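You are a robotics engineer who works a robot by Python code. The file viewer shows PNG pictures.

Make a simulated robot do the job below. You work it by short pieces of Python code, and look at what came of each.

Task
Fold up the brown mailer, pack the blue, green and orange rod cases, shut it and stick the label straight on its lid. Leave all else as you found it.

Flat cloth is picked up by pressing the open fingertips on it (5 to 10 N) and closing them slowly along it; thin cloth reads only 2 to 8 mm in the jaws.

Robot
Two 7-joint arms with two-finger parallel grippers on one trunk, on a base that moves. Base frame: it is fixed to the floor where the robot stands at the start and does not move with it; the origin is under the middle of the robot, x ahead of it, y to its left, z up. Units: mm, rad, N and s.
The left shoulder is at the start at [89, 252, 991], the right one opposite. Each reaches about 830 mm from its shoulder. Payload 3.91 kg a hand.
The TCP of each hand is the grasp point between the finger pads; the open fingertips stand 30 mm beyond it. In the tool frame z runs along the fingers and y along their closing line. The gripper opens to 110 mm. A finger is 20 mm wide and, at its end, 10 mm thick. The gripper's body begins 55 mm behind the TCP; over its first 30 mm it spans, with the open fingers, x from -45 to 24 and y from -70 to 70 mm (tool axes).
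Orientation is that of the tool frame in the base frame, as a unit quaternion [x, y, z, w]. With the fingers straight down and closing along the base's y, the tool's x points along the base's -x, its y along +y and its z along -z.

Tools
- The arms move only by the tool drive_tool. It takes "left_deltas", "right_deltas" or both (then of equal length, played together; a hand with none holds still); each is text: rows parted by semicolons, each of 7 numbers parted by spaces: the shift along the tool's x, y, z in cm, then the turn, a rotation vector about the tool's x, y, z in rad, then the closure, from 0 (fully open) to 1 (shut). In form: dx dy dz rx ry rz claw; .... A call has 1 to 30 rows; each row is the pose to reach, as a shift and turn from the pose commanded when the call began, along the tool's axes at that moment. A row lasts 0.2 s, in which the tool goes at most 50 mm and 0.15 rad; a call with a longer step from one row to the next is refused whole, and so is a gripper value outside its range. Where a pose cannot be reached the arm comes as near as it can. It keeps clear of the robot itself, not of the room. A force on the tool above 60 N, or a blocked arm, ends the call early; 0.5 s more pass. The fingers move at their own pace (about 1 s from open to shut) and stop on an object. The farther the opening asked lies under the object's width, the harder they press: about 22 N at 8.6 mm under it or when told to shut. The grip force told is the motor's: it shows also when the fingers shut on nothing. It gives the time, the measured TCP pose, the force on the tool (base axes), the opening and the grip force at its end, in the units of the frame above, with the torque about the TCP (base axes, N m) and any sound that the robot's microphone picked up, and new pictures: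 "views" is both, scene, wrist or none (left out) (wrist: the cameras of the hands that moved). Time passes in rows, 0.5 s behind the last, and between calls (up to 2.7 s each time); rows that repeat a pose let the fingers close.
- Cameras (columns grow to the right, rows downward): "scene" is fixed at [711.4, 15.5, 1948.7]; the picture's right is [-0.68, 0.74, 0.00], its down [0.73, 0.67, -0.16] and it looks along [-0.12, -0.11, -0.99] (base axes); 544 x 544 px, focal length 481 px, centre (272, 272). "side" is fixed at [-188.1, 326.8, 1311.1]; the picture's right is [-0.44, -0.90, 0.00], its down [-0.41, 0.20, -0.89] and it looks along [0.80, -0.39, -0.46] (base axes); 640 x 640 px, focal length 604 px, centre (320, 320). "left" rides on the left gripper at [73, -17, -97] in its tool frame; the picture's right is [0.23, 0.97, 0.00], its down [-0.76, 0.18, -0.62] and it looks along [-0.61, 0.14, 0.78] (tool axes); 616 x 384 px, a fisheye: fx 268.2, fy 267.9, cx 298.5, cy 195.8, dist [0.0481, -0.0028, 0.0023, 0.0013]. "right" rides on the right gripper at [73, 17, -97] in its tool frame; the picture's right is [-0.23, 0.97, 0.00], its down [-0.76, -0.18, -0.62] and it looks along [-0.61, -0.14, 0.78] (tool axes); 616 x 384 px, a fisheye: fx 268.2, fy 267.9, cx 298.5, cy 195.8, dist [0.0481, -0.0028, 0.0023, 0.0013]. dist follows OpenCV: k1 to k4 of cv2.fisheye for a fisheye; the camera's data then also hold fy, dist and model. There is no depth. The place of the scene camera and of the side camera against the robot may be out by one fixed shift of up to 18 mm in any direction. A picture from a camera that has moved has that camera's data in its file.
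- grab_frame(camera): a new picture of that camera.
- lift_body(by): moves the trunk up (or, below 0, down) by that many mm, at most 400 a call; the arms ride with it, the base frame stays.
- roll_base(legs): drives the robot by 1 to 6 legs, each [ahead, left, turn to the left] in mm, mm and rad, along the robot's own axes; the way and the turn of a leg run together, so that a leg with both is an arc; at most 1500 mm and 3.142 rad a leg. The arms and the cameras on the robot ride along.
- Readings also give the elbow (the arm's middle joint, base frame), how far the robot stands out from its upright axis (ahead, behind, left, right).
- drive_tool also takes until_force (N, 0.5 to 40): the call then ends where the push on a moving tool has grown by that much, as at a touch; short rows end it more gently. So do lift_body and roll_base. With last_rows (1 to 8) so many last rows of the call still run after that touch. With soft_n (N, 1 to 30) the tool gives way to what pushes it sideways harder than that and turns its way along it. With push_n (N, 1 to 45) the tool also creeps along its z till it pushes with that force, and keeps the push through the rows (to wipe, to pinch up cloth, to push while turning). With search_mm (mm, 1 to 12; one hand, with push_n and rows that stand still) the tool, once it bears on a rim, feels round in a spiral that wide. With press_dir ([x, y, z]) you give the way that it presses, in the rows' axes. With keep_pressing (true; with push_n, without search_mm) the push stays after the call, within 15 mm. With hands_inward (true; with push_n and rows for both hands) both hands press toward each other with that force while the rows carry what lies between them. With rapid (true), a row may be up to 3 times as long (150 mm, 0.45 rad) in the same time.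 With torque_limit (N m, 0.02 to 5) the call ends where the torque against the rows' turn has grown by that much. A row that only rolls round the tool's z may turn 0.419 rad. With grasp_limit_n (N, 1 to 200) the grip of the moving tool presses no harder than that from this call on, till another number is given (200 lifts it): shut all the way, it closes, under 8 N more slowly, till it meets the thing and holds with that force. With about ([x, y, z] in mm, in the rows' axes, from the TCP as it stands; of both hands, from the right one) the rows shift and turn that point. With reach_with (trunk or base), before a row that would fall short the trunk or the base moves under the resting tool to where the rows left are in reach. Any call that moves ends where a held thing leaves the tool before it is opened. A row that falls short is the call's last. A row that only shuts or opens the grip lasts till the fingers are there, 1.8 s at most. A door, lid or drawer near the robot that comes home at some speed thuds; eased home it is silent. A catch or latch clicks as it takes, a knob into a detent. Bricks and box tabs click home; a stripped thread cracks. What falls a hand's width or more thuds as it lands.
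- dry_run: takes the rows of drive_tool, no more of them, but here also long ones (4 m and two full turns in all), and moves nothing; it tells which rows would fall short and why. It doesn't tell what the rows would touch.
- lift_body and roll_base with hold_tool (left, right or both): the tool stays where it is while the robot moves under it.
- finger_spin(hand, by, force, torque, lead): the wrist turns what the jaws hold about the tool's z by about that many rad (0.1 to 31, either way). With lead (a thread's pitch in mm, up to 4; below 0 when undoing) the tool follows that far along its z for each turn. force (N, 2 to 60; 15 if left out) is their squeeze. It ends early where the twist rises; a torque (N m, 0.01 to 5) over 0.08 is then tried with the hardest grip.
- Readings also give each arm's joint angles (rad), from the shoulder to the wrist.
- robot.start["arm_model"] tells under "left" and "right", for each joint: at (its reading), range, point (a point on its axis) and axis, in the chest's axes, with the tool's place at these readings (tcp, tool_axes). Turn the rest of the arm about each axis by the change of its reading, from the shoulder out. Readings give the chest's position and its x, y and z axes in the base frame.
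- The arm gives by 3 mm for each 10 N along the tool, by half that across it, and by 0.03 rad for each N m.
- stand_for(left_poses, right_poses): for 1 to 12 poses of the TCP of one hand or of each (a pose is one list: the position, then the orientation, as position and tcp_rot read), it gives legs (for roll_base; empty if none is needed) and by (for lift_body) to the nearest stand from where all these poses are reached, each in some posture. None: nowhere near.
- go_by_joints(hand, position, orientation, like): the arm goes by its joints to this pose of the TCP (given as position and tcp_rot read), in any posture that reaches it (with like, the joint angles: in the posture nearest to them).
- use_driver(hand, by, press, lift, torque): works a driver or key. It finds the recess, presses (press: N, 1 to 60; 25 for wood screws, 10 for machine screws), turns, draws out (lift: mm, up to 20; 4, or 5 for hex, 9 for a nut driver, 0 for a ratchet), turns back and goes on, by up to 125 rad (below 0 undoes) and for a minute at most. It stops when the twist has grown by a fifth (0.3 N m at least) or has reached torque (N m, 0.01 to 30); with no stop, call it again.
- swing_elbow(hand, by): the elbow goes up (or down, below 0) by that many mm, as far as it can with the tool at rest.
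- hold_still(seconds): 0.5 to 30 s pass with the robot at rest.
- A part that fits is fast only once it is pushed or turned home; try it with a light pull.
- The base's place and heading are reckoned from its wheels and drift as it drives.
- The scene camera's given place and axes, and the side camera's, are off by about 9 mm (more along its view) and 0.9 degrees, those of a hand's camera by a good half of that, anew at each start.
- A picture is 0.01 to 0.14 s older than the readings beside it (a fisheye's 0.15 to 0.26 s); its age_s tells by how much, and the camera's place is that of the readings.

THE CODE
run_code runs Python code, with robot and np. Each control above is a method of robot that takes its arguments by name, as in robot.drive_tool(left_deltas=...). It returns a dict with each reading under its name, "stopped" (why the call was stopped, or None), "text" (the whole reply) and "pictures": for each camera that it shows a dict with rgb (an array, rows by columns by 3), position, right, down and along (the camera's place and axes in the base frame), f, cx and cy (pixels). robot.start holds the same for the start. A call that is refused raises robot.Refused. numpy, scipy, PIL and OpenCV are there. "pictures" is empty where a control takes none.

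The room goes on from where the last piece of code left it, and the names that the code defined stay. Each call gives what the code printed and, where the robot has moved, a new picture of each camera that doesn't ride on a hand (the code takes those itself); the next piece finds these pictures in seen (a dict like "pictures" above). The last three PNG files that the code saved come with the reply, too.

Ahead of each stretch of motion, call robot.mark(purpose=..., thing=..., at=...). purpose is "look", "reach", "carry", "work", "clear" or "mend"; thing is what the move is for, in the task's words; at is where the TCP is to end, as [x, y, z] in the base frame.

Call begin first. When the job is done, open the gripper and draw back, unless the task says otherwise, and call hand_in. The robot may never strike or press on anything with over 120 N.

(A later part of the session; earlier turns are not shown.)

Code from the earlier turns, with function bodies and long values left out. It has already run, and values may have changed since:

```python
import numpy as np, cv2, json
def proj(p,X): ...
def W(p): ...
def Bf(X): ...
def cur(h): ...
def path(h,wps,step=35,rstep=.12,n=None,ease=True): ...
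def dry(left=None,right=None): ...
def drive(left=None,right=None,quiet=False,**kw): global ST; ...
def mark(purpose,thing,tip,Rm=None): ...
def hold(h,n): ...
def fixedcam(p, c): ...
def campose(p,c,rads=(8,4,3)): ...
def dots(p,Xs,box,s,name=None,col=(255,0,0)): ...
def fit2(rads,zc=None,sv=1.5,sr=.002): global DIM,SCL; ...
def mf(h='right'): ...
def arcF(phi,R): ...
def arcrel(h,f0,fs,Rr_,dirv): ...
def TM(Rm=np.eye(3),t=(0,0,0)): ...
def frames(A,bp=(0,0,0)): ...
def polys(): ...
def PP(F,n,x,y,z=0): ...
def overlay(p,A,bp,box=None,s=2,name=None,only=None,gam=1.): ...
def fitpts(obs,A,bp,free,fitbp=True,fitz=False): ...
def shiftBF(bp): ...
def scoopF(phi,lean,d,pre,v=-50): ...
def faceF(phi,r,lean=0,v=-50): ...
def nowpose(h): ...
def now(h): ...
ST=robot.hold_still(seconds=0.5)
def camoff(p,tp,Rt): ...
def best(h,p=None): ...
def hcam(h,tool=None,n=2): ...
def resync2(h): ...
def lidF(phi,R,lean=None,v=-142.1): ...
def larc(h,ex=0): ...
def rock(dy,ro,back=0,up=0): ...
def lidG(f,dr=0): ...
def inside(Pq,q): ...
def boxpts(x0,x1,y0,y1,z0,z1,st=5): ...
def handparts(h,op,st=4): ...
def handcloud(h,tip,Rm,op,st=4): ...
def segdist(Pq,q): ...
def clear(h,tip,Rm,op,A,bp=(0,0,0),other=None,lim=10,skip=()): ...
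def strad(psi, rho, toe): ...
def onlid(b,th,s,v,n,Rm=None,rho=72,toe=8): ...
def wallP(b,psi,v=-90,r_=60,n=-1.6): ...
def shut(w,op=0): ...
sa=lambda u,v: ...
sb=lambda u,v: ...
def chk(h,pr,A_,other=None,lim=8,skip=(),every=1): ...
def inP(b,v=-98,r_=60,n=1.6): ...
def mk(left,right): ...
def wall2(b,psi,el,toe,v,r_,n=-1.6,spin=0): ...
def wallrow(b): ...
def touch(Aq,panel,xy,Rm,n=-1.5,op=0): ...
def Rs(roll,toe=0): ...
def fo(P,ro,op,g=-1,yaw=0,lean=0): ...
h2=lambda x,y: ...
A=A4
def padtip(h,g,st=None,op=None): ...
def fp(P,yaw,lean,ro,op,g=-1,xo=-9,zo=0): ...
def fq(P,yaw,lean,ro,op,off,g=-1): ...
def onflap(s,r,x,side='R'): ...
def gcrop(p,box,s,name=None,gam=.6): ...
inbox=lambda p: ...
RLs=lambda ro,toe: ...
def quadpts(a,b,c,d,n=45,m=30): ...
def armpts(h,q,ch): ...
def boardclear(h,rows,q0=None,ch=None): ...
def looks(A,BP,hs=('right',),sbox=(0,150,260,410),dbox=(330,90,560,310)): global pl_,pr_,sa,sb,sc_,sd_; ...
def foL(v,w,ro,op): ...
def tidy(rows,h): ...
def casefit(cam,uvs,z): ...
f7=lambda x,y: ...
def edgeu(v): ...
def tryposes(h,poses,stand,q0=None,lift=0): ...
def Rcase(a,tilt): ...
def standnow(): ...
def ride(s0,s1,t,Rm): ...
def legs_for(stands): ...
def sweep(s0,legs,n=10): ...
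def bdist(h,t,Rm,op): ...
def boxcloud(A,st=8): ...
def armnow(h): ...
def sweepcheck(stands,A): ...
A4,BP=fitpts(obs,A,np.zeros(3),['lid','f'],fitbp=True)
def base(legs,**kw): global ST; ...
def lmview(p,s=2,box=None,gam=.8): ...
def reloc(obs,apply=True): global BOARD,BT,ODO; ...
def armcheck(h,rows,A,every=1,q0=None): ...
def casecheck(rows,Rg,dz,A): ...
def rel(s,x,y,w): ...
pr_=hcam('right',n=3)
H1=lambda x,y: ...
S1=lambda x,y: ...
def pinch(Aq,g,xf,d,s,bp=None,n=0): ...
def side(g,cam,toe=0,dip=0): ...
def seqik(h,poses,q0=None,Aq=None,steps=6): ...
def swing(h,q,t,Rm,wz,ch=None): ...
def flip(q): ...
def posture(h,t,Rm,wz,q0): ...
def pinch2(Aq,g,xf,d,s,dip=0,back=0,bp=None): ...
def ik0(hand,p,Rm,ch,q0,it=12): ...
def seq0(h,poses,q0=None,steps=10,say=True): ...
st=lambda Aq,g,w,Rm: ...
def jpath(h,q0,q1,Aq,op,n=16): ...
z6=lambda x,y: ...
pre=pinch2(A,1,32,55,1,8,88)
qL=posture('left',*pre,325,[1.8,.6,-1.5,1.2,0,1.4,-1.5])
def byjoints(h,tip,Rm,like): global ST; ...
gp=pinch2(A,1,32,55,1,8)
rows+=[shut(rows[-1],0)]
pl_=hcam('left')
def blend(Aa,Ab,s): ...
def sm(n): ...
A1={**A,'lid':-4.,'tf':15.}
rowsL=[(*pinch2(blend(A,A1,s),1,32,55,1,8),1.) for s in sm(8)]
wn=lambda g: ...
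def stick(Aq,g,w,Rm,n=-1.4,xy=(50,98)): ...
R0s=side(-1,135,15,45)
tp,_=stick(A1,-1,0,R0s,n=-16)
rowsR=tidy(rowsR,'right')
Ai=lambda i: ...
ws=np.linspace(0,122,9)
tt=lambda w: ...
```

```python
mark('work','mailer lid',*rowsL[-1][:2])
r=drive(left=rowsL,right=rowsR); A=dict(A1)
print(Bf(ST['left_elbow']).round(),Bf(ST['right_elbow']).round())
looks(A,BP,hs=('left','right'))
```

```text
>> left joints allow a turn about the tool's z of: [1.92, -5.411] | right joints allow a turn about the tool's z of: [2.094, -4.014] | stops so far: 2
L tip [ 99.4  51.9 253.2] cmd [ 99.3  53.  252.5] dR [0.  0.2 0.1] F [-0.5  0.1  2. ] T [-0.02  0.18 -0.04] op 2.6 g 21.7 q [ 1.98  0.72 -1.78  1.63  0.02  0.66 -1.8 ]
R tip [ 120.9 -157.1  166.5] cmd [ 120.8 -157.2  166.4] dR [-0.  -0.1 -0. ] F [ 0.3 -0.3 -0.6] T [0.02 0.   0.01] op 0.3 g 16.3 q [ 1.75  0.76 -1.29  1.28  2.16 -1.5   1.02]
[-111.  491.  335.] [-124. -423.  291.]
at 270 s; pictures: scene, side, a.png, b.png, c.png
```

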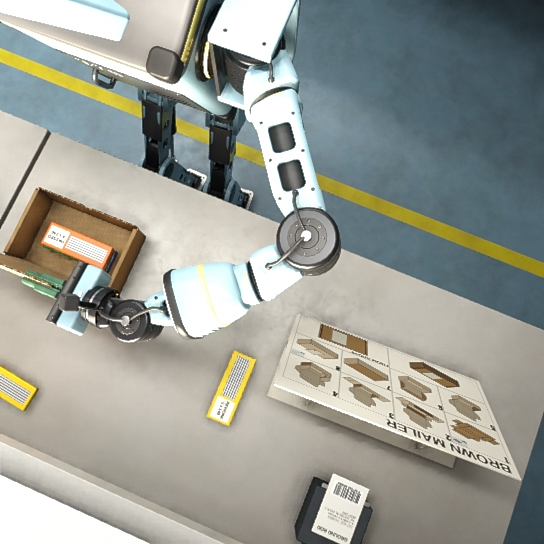

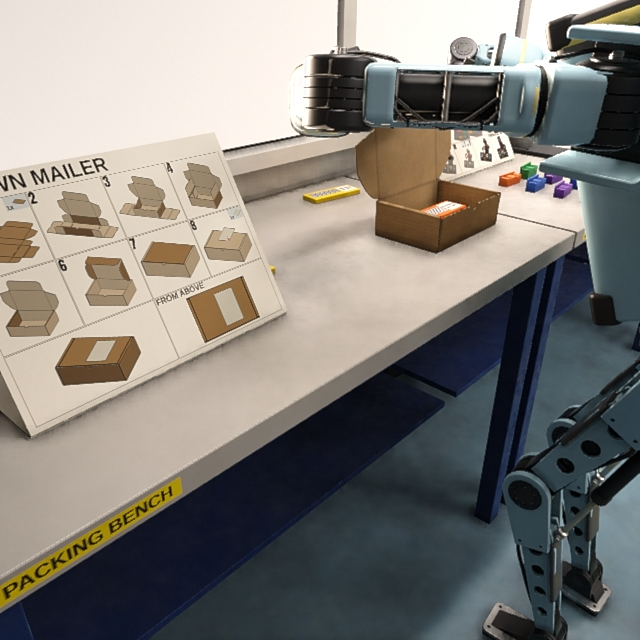

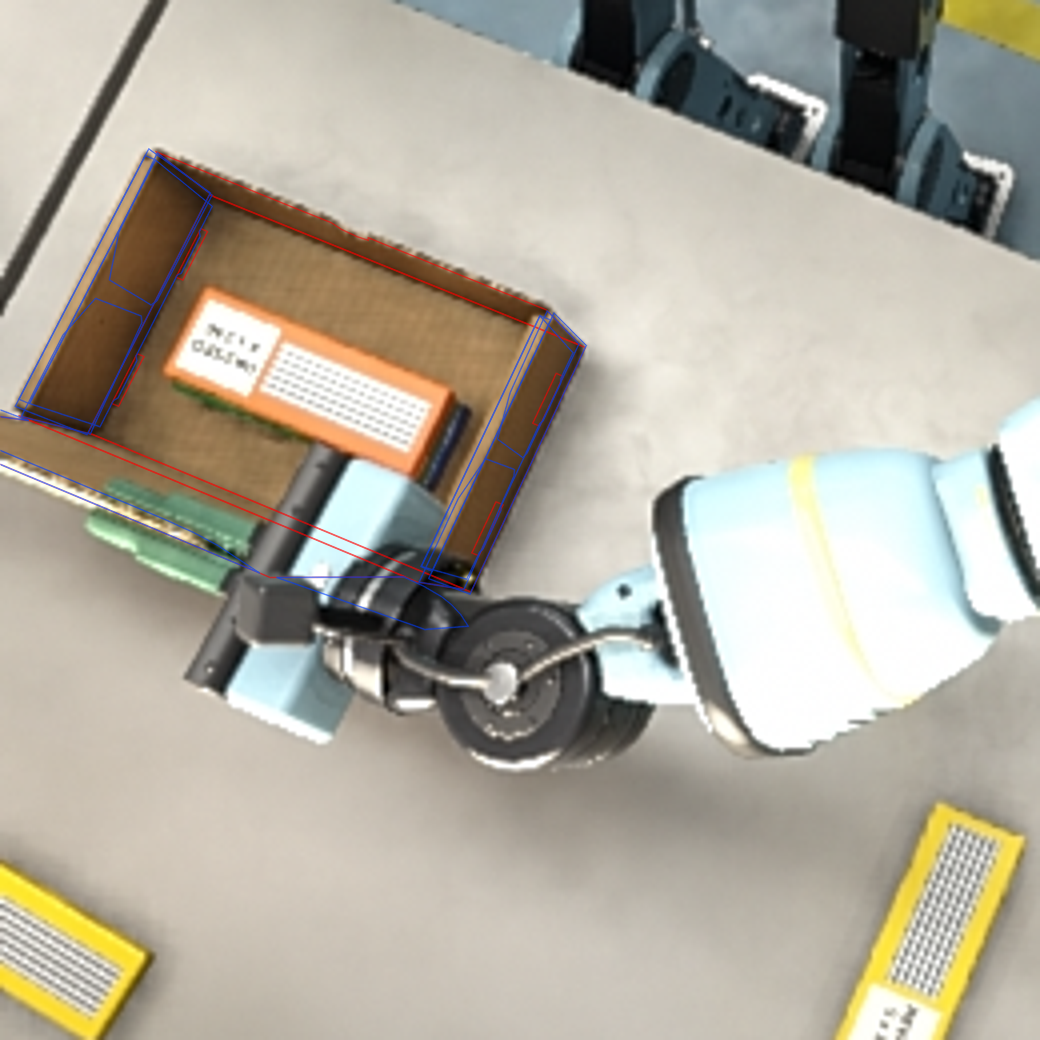

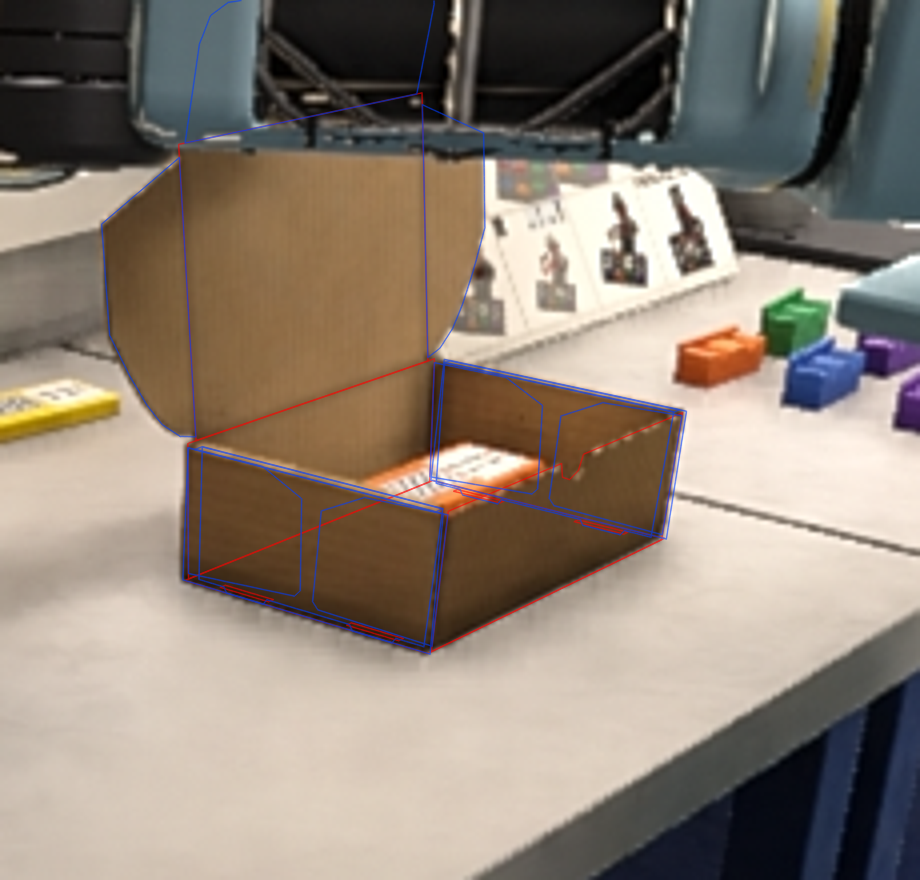

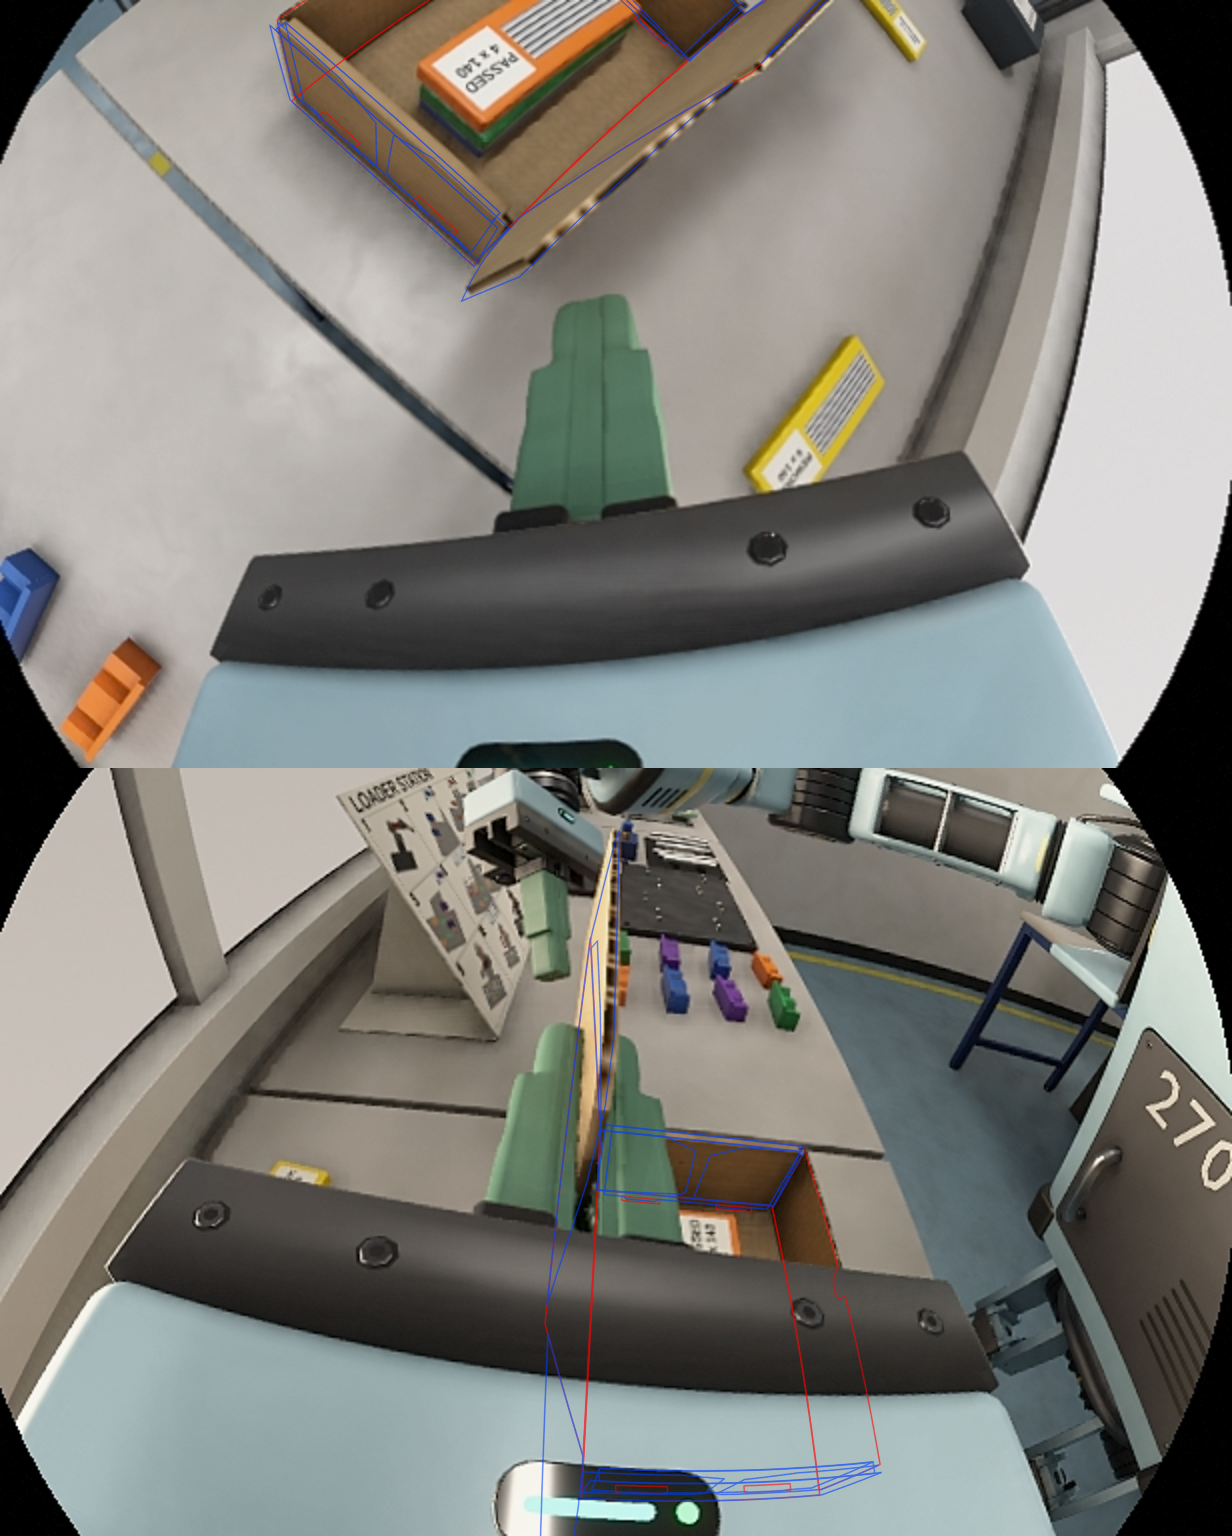

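```python
overlay(pr_,A,BP,(125,0,425,165),4,'a.png',gam=.7); gcrop(pr_,(125,0,425,165),4,'b.png',gam=.7)
overlay(pl_,A,BP,(270,160,440,270),7,'c.png',gam=.7)
F=frames(A,BP)
c2={k:PP(F,*v) for k,v in {'wtip':('wR',63.5,119.5),'wtop':('wR',0,142.5),'sRtf':('sR',72.6,-77.5),'sRbf':('sR',0,-77.5),'sRbb':('sR',0,77.5),'rRb':('rR',0,73.2),'inLb':('base',76.2,113)}.items()}
for k,X in c2.items(): print(k,X.round(1),((proj(pr_,W(X))-[125,0])*4).round())
```

```text
wtip [  94.3 -170.2  191.8] [538. 553.]
wtop [  98.9 -106.8  214.5] [965. 166.]
sRtf [ -80.  -114.4   72.9] [39. 50.]
sRbf [ -79.9 -113.2    0.3] [ 79. 199.]
sRbb [  75.  -116.5    0.3] [447. 532.]
rRb [  70.8 -111.3   72.9] [499. 424.]
inLb [ 78.7 116.7   0.3] [867. 127.]
at 270 s; pictures: a.png, b.png, c.png
```

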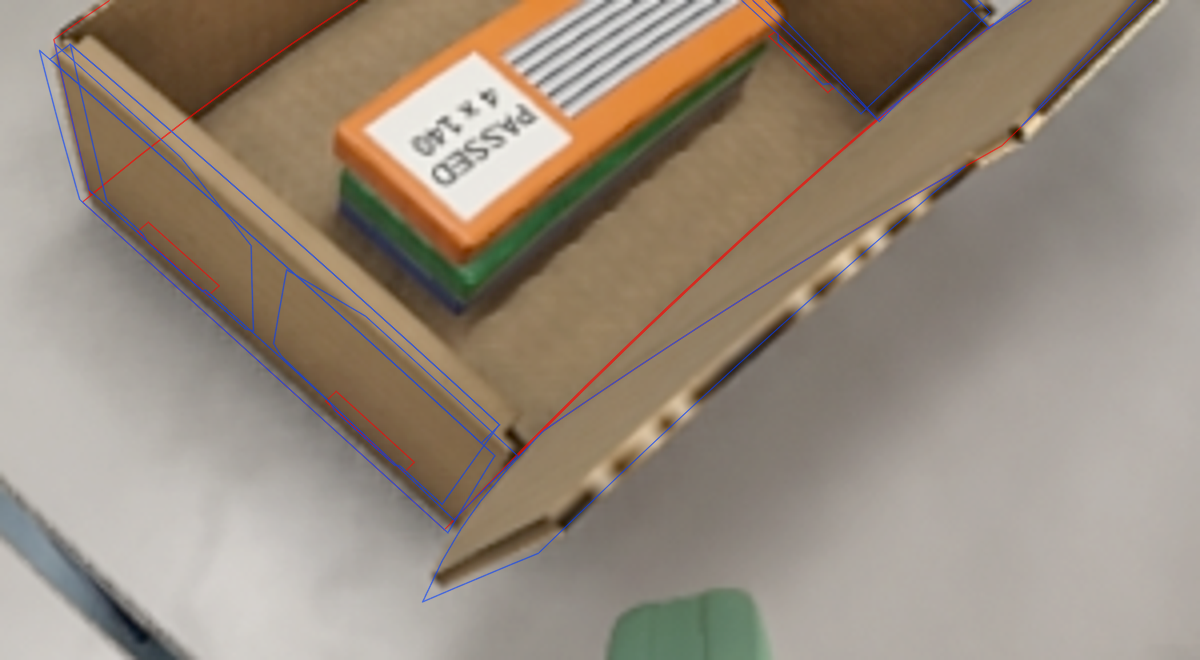

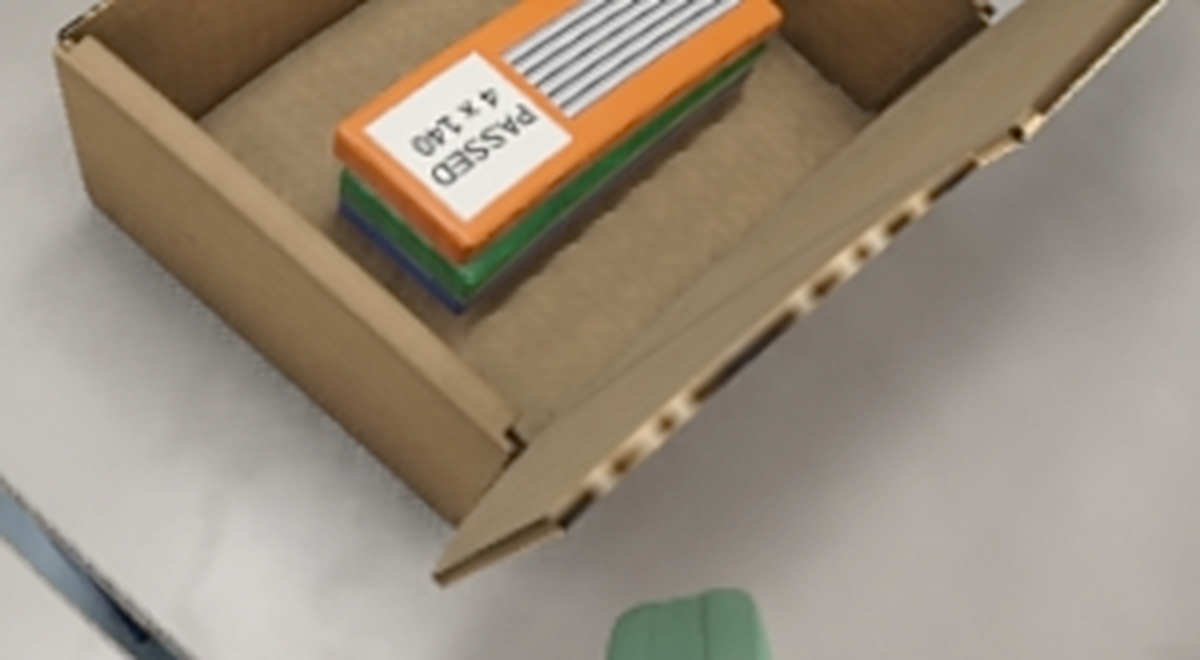

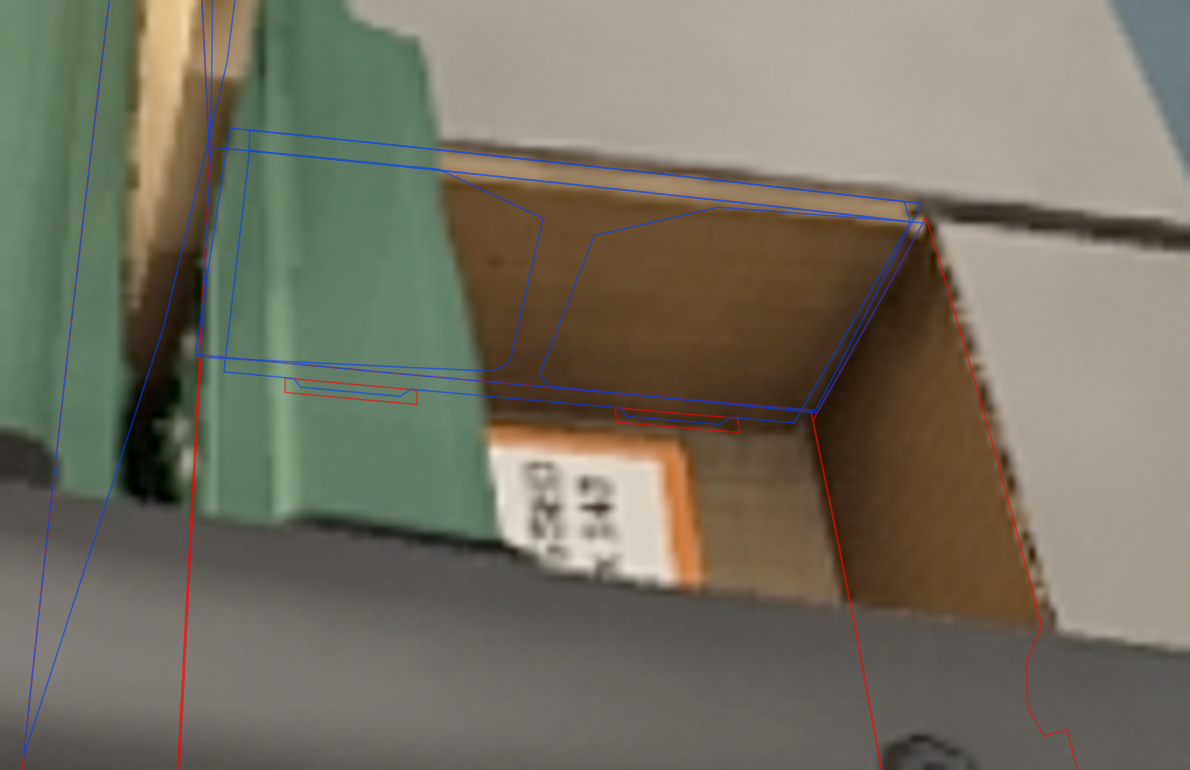

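```python
z4=lambda x,y:np.array([125+x/4,y/4])
ob=[(pr_,'wR',(63.5,119.5),z4(557,524)),(pr_,'wR',(63.5,66),z4(438,579)),(pr_,'wR',(0,142.5),z4(975,162)),(pr_,'sR',(72.6,-77.5),z4(60,46)),(pr_,'sR',(0,-77.5),z4(95,197)),(pr_,'rR',(0,73.2),z4(514,424)),(pr_,'tf',(0,-104.7),z4(1017,133))]
A_,bp_=fitpts(ob,A,BP,['lid','wR'])
A_,bp_=fitpts(ob,A,BP,['lid','wR'],fitz=True)
print(BP)
```

```text
bp [ 3.3  8.8 -1.7] dz -0.0 {'lid': -3.4, 'wR': 1.1} res [-2.1  1.5 -1.4  2.   1.2 -0.7 -0.6 -0.4 -0.2 -0.7 -0.1 -0.5  4.7 -3.3]
bp [ 1.4 10.6 -1.3] dz -4.0 {'lid': -3.8, 'wR': 1.3} res [-0.4  0.1  0.1  0.3 -1.3  1.1  0.3  0.9  0.4  0.  -0.1 -1.4  1.7 -1.2]
[ 0.10339623  5.36301412 -1.21567551]
at 270 s; pictures: none, as the robot has not moved
```

```python
BP=np.array([1.5,9.3,-1.3]); A['lid']=-3.8
tt=lambda w:15-42*w/130
ws=np.r_[0,130*sm(13)]
rows=[(*stick(A,-1,w,side(-1,135,tt(w),45)),1.) for w in ws]
print([r_[0].round().tolist() for r_ in rows])
Lc=handcloud('left',*cur('left'),3)
chk('right',rows,lambda i:{**A,'wR':ws[i]},other=Lc,lim=14,skip=('wR',))
chk('right',rows,lambda i:{**A,'wR':ws[i]},lim=4)
dry(right=rows);
```

```text
[[107.0, -153.0, 168.0], [101.0, -154.0, 169.0], [94.0, -155.0, 170.0], [85.0, -154.0, 171.0], [76.0, -151.0, 173.0], [65.0, -145.0, 174.0], [56.0, -137.0, 176.0], [49.0, -128.0, 176.0], [45.0, -117.0, 177.0], [43.0, -107.0, 177.0], [43.0, -97.0, 177.0], [45.0, -89.0, 177.0], [47.0, -83.0, 177.0], [50.0, -77.0, 177.0]]
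0 [ 107. -153.  168.] {'fin-/wR': 0.0}
1 [ 101. -154.  169.] {'fin-/wR': 0.0}
2 [  94. -155.  170.] {'fin+/wR': 3.5, 'fin-/wR': 0.0}
3 [  85. -154.  171.] {'fin+/wR': 2.7, 'fin-/wR': 0.0}
4 [  76. -151.  173.] {'fin+/wR': 1.8, 'fin-/wR': 0.0}
5 [  65. -145.  174.] {'fin+/wR': 0.7, 'fin-/wR': 0.0}
6 [  56. -137.  176.] {'fin+/wR': 0.0, 'fin-/wR': 0.5}
7 [  49. -128.  176.] {'fin+/wR': 0.0, 'fin-/wR': 1.8}
8 [  45. -117.  177.] {'fin+/wR': 0.0, 'fin-/wR': 2.9}
9 [  43. -107.  177.] {'fin+/wR': 0.0, 'fin-/wR': 3.9}
10 [ 43. -97. 177.] {'fin+/wR': 0.0}
11 [ 45. -89. 177.] {'fin+/wR': 0.0}
12 [ 47. -83. 177.] {'fin+/wR': 0.0}
13 [ 50. -77. 177.] {'fin+/wR': 0.0}
every row is in reach
at 270 s; pictures: scene, side
```

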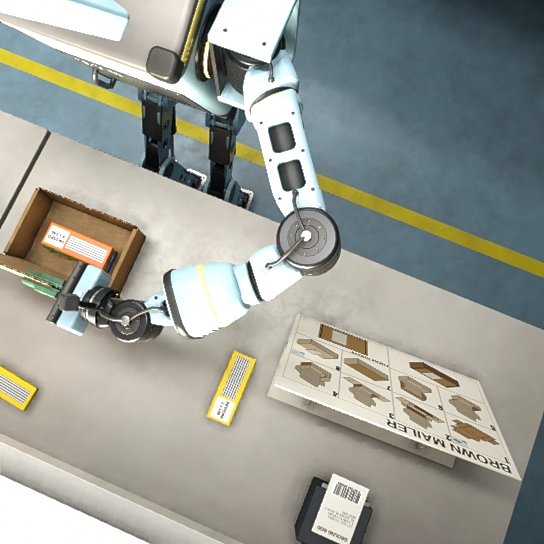

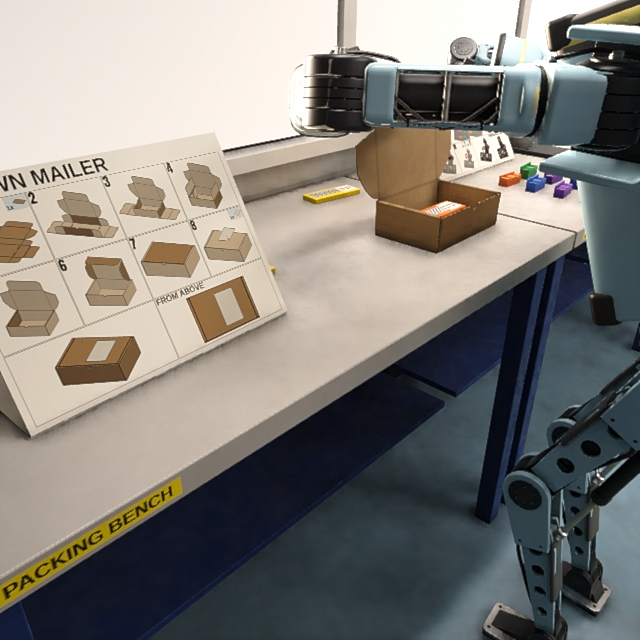

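```python
CN=np.array([[x,y,0] for x in(-9,9) for y in(-9,9)],float)
def rollarc(Aq,g,ws,Rf,xy=(52,98),n=-1.4,say=True):
    out=[]; info=[]; cp=None
    for w in ws:
        F=frames({**Aq,wn(g):w},BP)[wn(g)]; M,o=F[:3,:3],F[:3,3]; Rm=Rf(w); c=CN@Rm.T; k=int(np.argmax(c@M[:,2]))
        if cp is None: t=o+M@[xy[0],-g*xy[1],n]-c[k]
        else:
            t=o+M@cp-c[kp]; t=t+M[:,2]*(n-(t+c[k]-o)@M[:,2])
        cp=M.T@(t+c[k]-o); kp=k; out.append((t,Rm,1.)); info.append((round(w),k,round(cp[0]),round(abs(cp[1]))))
    if say: print(info)
    return out
fine=np.linspace(0,130,131); arc=rollarc(A,-1,fine,lambda w:side(-1,135,tt(w),45),say=False)
_=rollarc(A,-1,ws,lambda w:side(-1,135,tt(w),45))
rows=[arc[int(round(w))] for w in ws]
print([r_[0].round().tolist() for r_ in rows])
```

```text
[(0, 2, 52, 98), (7, 2, 52, 98), (14, 2, 52, 98), (23, 2, 52, 98), (33, 2, 52, 98), (45, 2, 52, 98), (58, 3, 38, 109), (72, 3, 38, 109), (85, 3, 38, 109), (97, 3, 38, 109), (107, 3, 38, 109), (116, 3, 38, 109), (123, 3, 38, 109), (130, 3, 38, 109)]
[[106.0, -152.0, 170.0], [100.0, -152.0, 171.0], [94.0, -151.0, 172.0], [86.0, -149.0, 173.0], [78.0, -146.0, 174.0], [70.0, -140.0, 175.0], [63.0, -132.0, 176.0], [59.0, -124.0, 177.0], [56.0, -115.0, 177.0], [56.0, -107.0, 177.0], [56.0, -101.0, 177.0], [58.0, -95.0, 177.0], [60.0, -91.0, 176.0], [62.0, -87.0, 176.0]]
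at 270 s; pictures: none, as the robot has not moved
```

```python
arc=rollarc(A,-1,fine,lambda w:side(-1,135,tt(w),45),xy=(56,92),say=False)
rows=[arc[int(round(w))] for w in ws]
mark('work','mailer lid wing (right)',*rows[-1][:2])
r=drive(right=rows); A['wR']=130
looks(A,BP,hs=('left','right'))
```

```text
>> right joints allow a turn about the tool's z of: [0.524, -5.236] | stops so far: 2
L tip [ 99.2  53.5 253.4] cmd [ 99.3  53.  252.5] dR [ 0.2  0.2 -0.2] F [-0.6  0.9  1.9] T [-0.25  0.21 -0.16] op 2.6 g 22.1 q [ 1.99  0.73 -1.78  1.63  0.02  0.67 -1.79]
R tip [ 58.5 -83.1 171.9] cmd [ 58.3 -84.5 170.6] dR [-0.2  0.2  0.1] F [ 0.1 -4.5 -1. ] T [-0.02  0.04 -0.01] op 0.3 g 17.1 q [ 1.81  1.01 -1.42  2.11  1.55 -0.86  2.34]
at 273 s; pictures: scene, side, a.png, b.png, c.png
```

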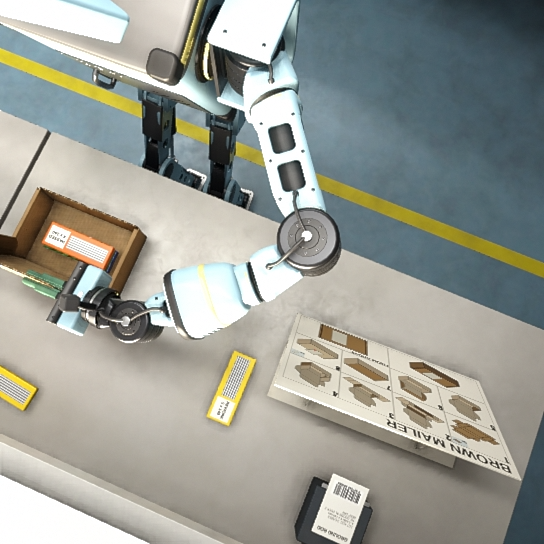

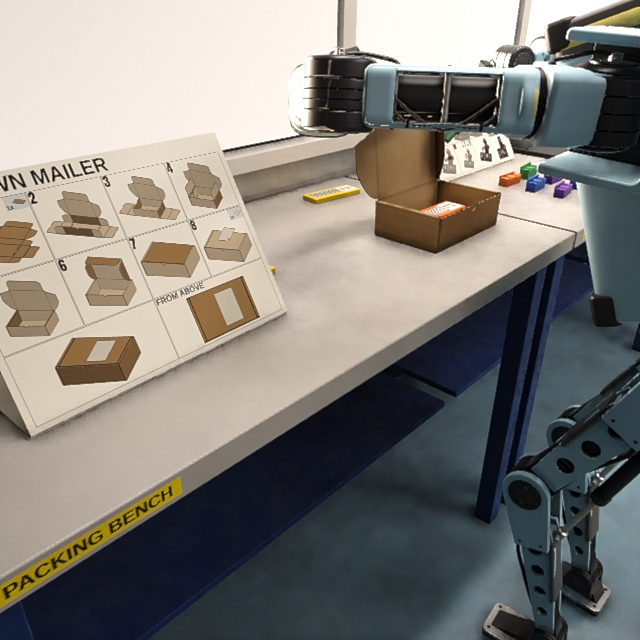

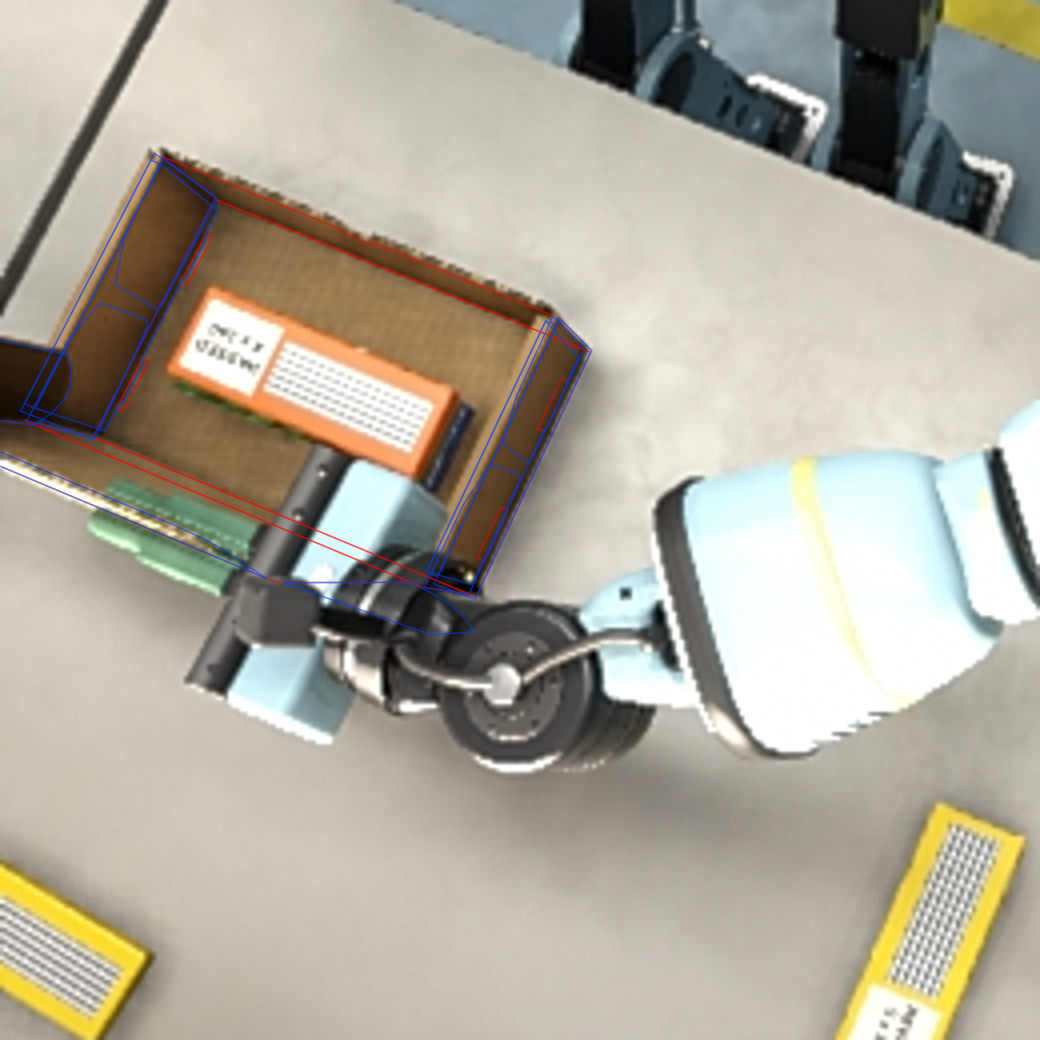

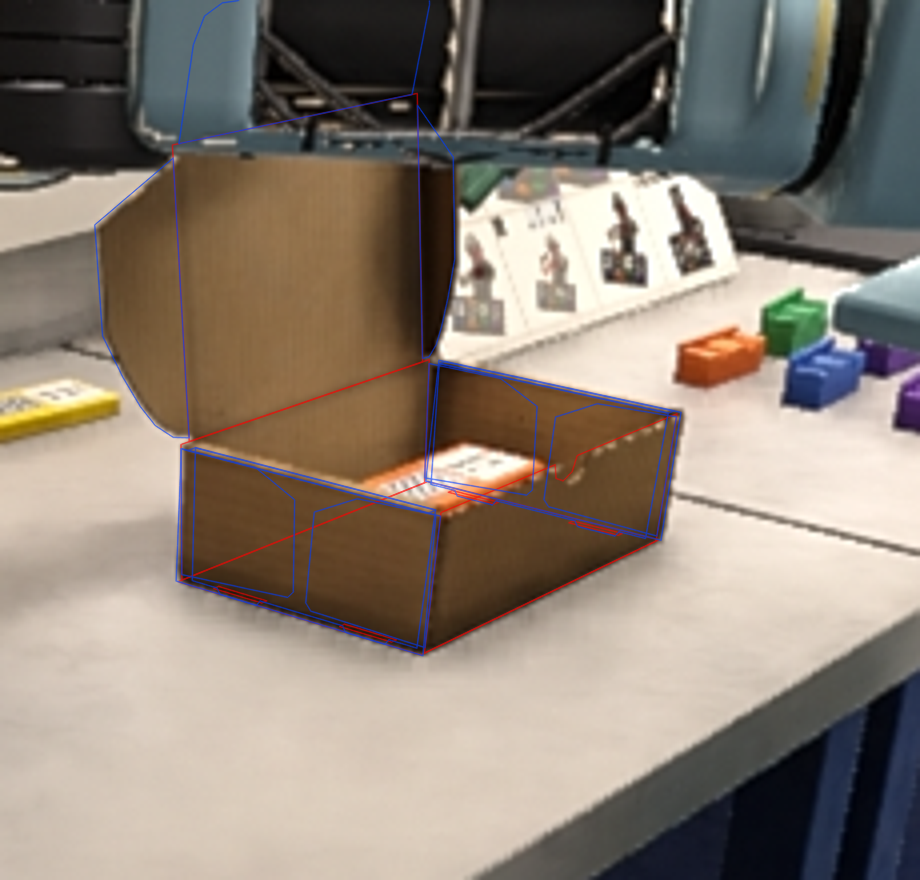

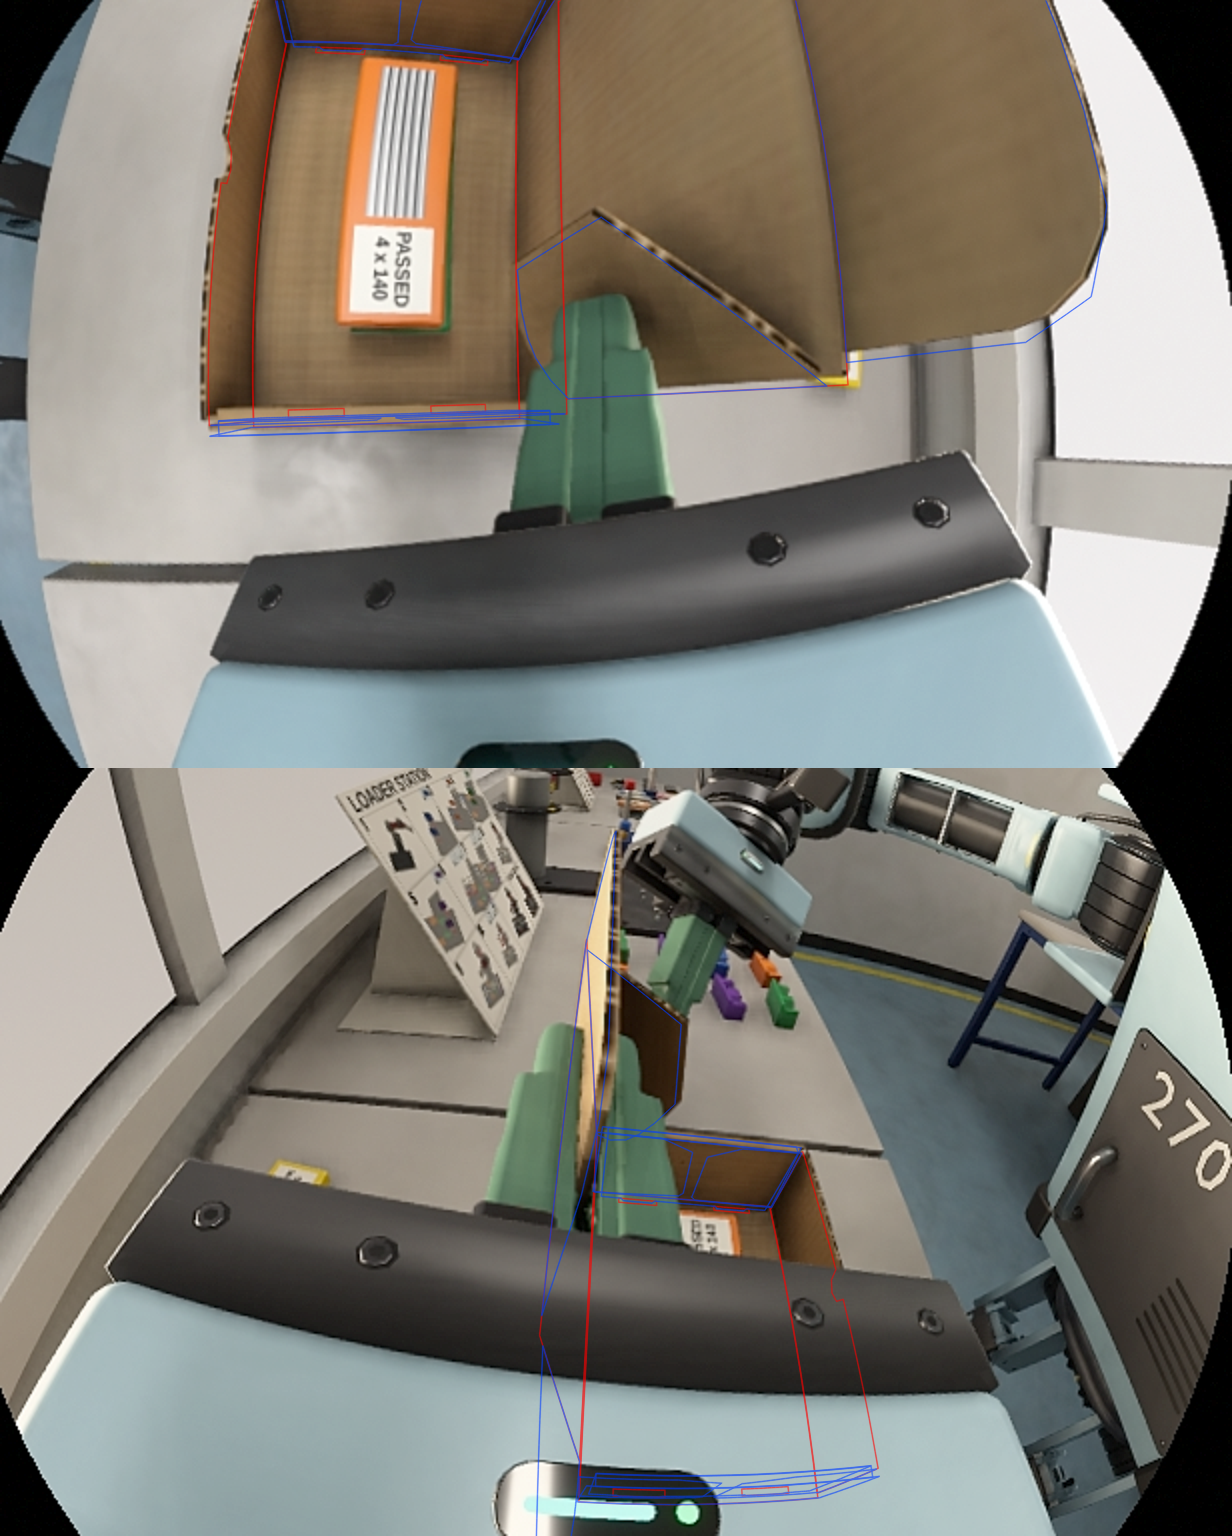

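```python
z2=lambda x,y:np.array([x/2,y/2])
ob=[(pr_,'wR',(63.5,119.5),z2(595,211)),(pr_,'wR',(63.5,66),z2(517,262)),(pr_,'wR',(0,142.5),z2(821,372)),(pr_,'sR',(72.6,-77.5),z2(207,429)),(pr_,'tf',(0,-104.7),z2(846,349)),(pr_,'tf',(48,-104.7),z2(1030,322)),(pr_,'f',(72.8,-11),z2(226,132)),(pr_,'f',(72.8,11),z2(217,177))]
A_,bp_=fitpts(ob,A,BP,['lid','wR','tf']); A_,bp_=fitpts(ob,A,BP,['lid','wR','tf'],fitz=True)
BP=np.array([0.8,11.5,-1.3])
A['wR']=88
preR=pinch2(A,-1,18,55,1,40,100); gR=pinch2(A,-1,18,55,1,40)
wps=[(arc[105][0],arc[105][1],0),(arc[75][0]+[-2,-8,3],arc[85][1],0),((62,-158,225),side(-1,118,-8,43),12),((86,-142,288),preR[1],30),(*preR,30)]
rows=tidy(path('right',wps,step=32),'right')
print([(r_[0].round().tolist(),round(110*(1-r_[2]))) for r_ in rows])
chk('right',rows[2:],{**A,'wR':82},lim=14,other=handcloud('left',*cur('left'),3)); seq0('right',[rows[3],rows[-1],gR]);
```

```text
bp [ 0.5 12.2 -1.1] dz -0.0 {'lid': -4.0, 'wR': 128.9, 'tf': 12.1} res [ 0.3 -1.7 -2.2  0.6  1.8  0.2  0.3  0.2 -0.7 -0.3 -0.1  0.7 -0.   0.5
  1.1 -0. ]
bp [ 0.3 12.4 -1.1] dz -0.6 {'lid': -4.3, 'wR': 128.8, 'tf': 11.2} res [ 0.7 -1.4 -2.2  0.6  1.5 -0.   0.3  0.  -1.  -0.4 -0.1  0.8 -0.   0.6
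  1.1  0.1]
[([54.0, -90.0, 171.0], 0), ([51.0, -101.0, 172.0], 0), ([51.0, -125.0, 173.0], 0), ([52.0, -141.0, 182.0], 0), ([57.0, -154.0, 204.0], 8), ([63.0, -158.0, 228.0], 13), ([70.0, -156.0, 248.0], 18), ([78.0, -151.0, 267.0], 23), ([84.0, -145.0, 283.0], 30), ([87.0, -135.0, 294.0], 30), ([89.0, -117.0, 302.0], 30)]
0 [  51. -125.  173.] {'fin+/wR': 8.1, 'fin-/wR': 10.4}
[  52 -141  182] d411 e0/0.00 board fa245 h229 low169 el [-209 -498  305] q [ 1.76  1.11 -1.33  1.94  1.99 -1.01  1.77]
[  89 -117  302] d468 e0/0.00 board fa258 h237 low293 el [-164 -465  346] q [ 1.98  0.94 -1.29  1.7   2.19 -1.19  2.28]
[ 99 -40 239] d461 e0/0.00 board fa239 h239 low229 el [-129 -432  325] q [ 1.9   0.8  -1.37  1.73  2.05 -0.99  2.35]
at 273 s; pictures: none, as the robot has not moved
```

```python
BP=np.array([0.5,11.5,-1.1]); A['tf']=12.5; A['lid']=-4
preR=pinch2(A,-1,18,55,1,40,100); gR=pinch2(A,-1,18,55,1,40)
wps[-1]=(*preR,30); wps[-2]=((86,-142,288),preR[1],30)
rows=tidy(path('right',wps,step=32),'right')
mark('reach','mailer tuck flap',*gR)
r=drive(right=rows)
looks(A,BP,hs=('left','right'))
```

```text
>> right joints allow a turn about the tool's z of: [1.047, -5.411] | stops so far: 2
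L tip [ 99.   53.3 253.6] cmd [ 99.3  53.  252.5] dR [-0.   0.3 -0. ] F [-0.3  0.8  1.1] T [ 0.04  0.21 -0.22] op 2.6 g 22.0 q [ 1.99  0.73 -1.78  1.63  0.02  0.67 -1.79]
R tip [  92.7 -115.4  302.7] cmd [  93.6 -116.6  302.8] dR [ 0. -0.  0.] F [ 0.4 -0.3  1. ] T [ 0.03 -0.01  0.03] op 29.9 g 0.0 q [ 1.99  0.92 -1.3   1.65  2.22 -1.22  2.28]
at 277 s; pictures: scene, side, a.png, b.png, c.png
```

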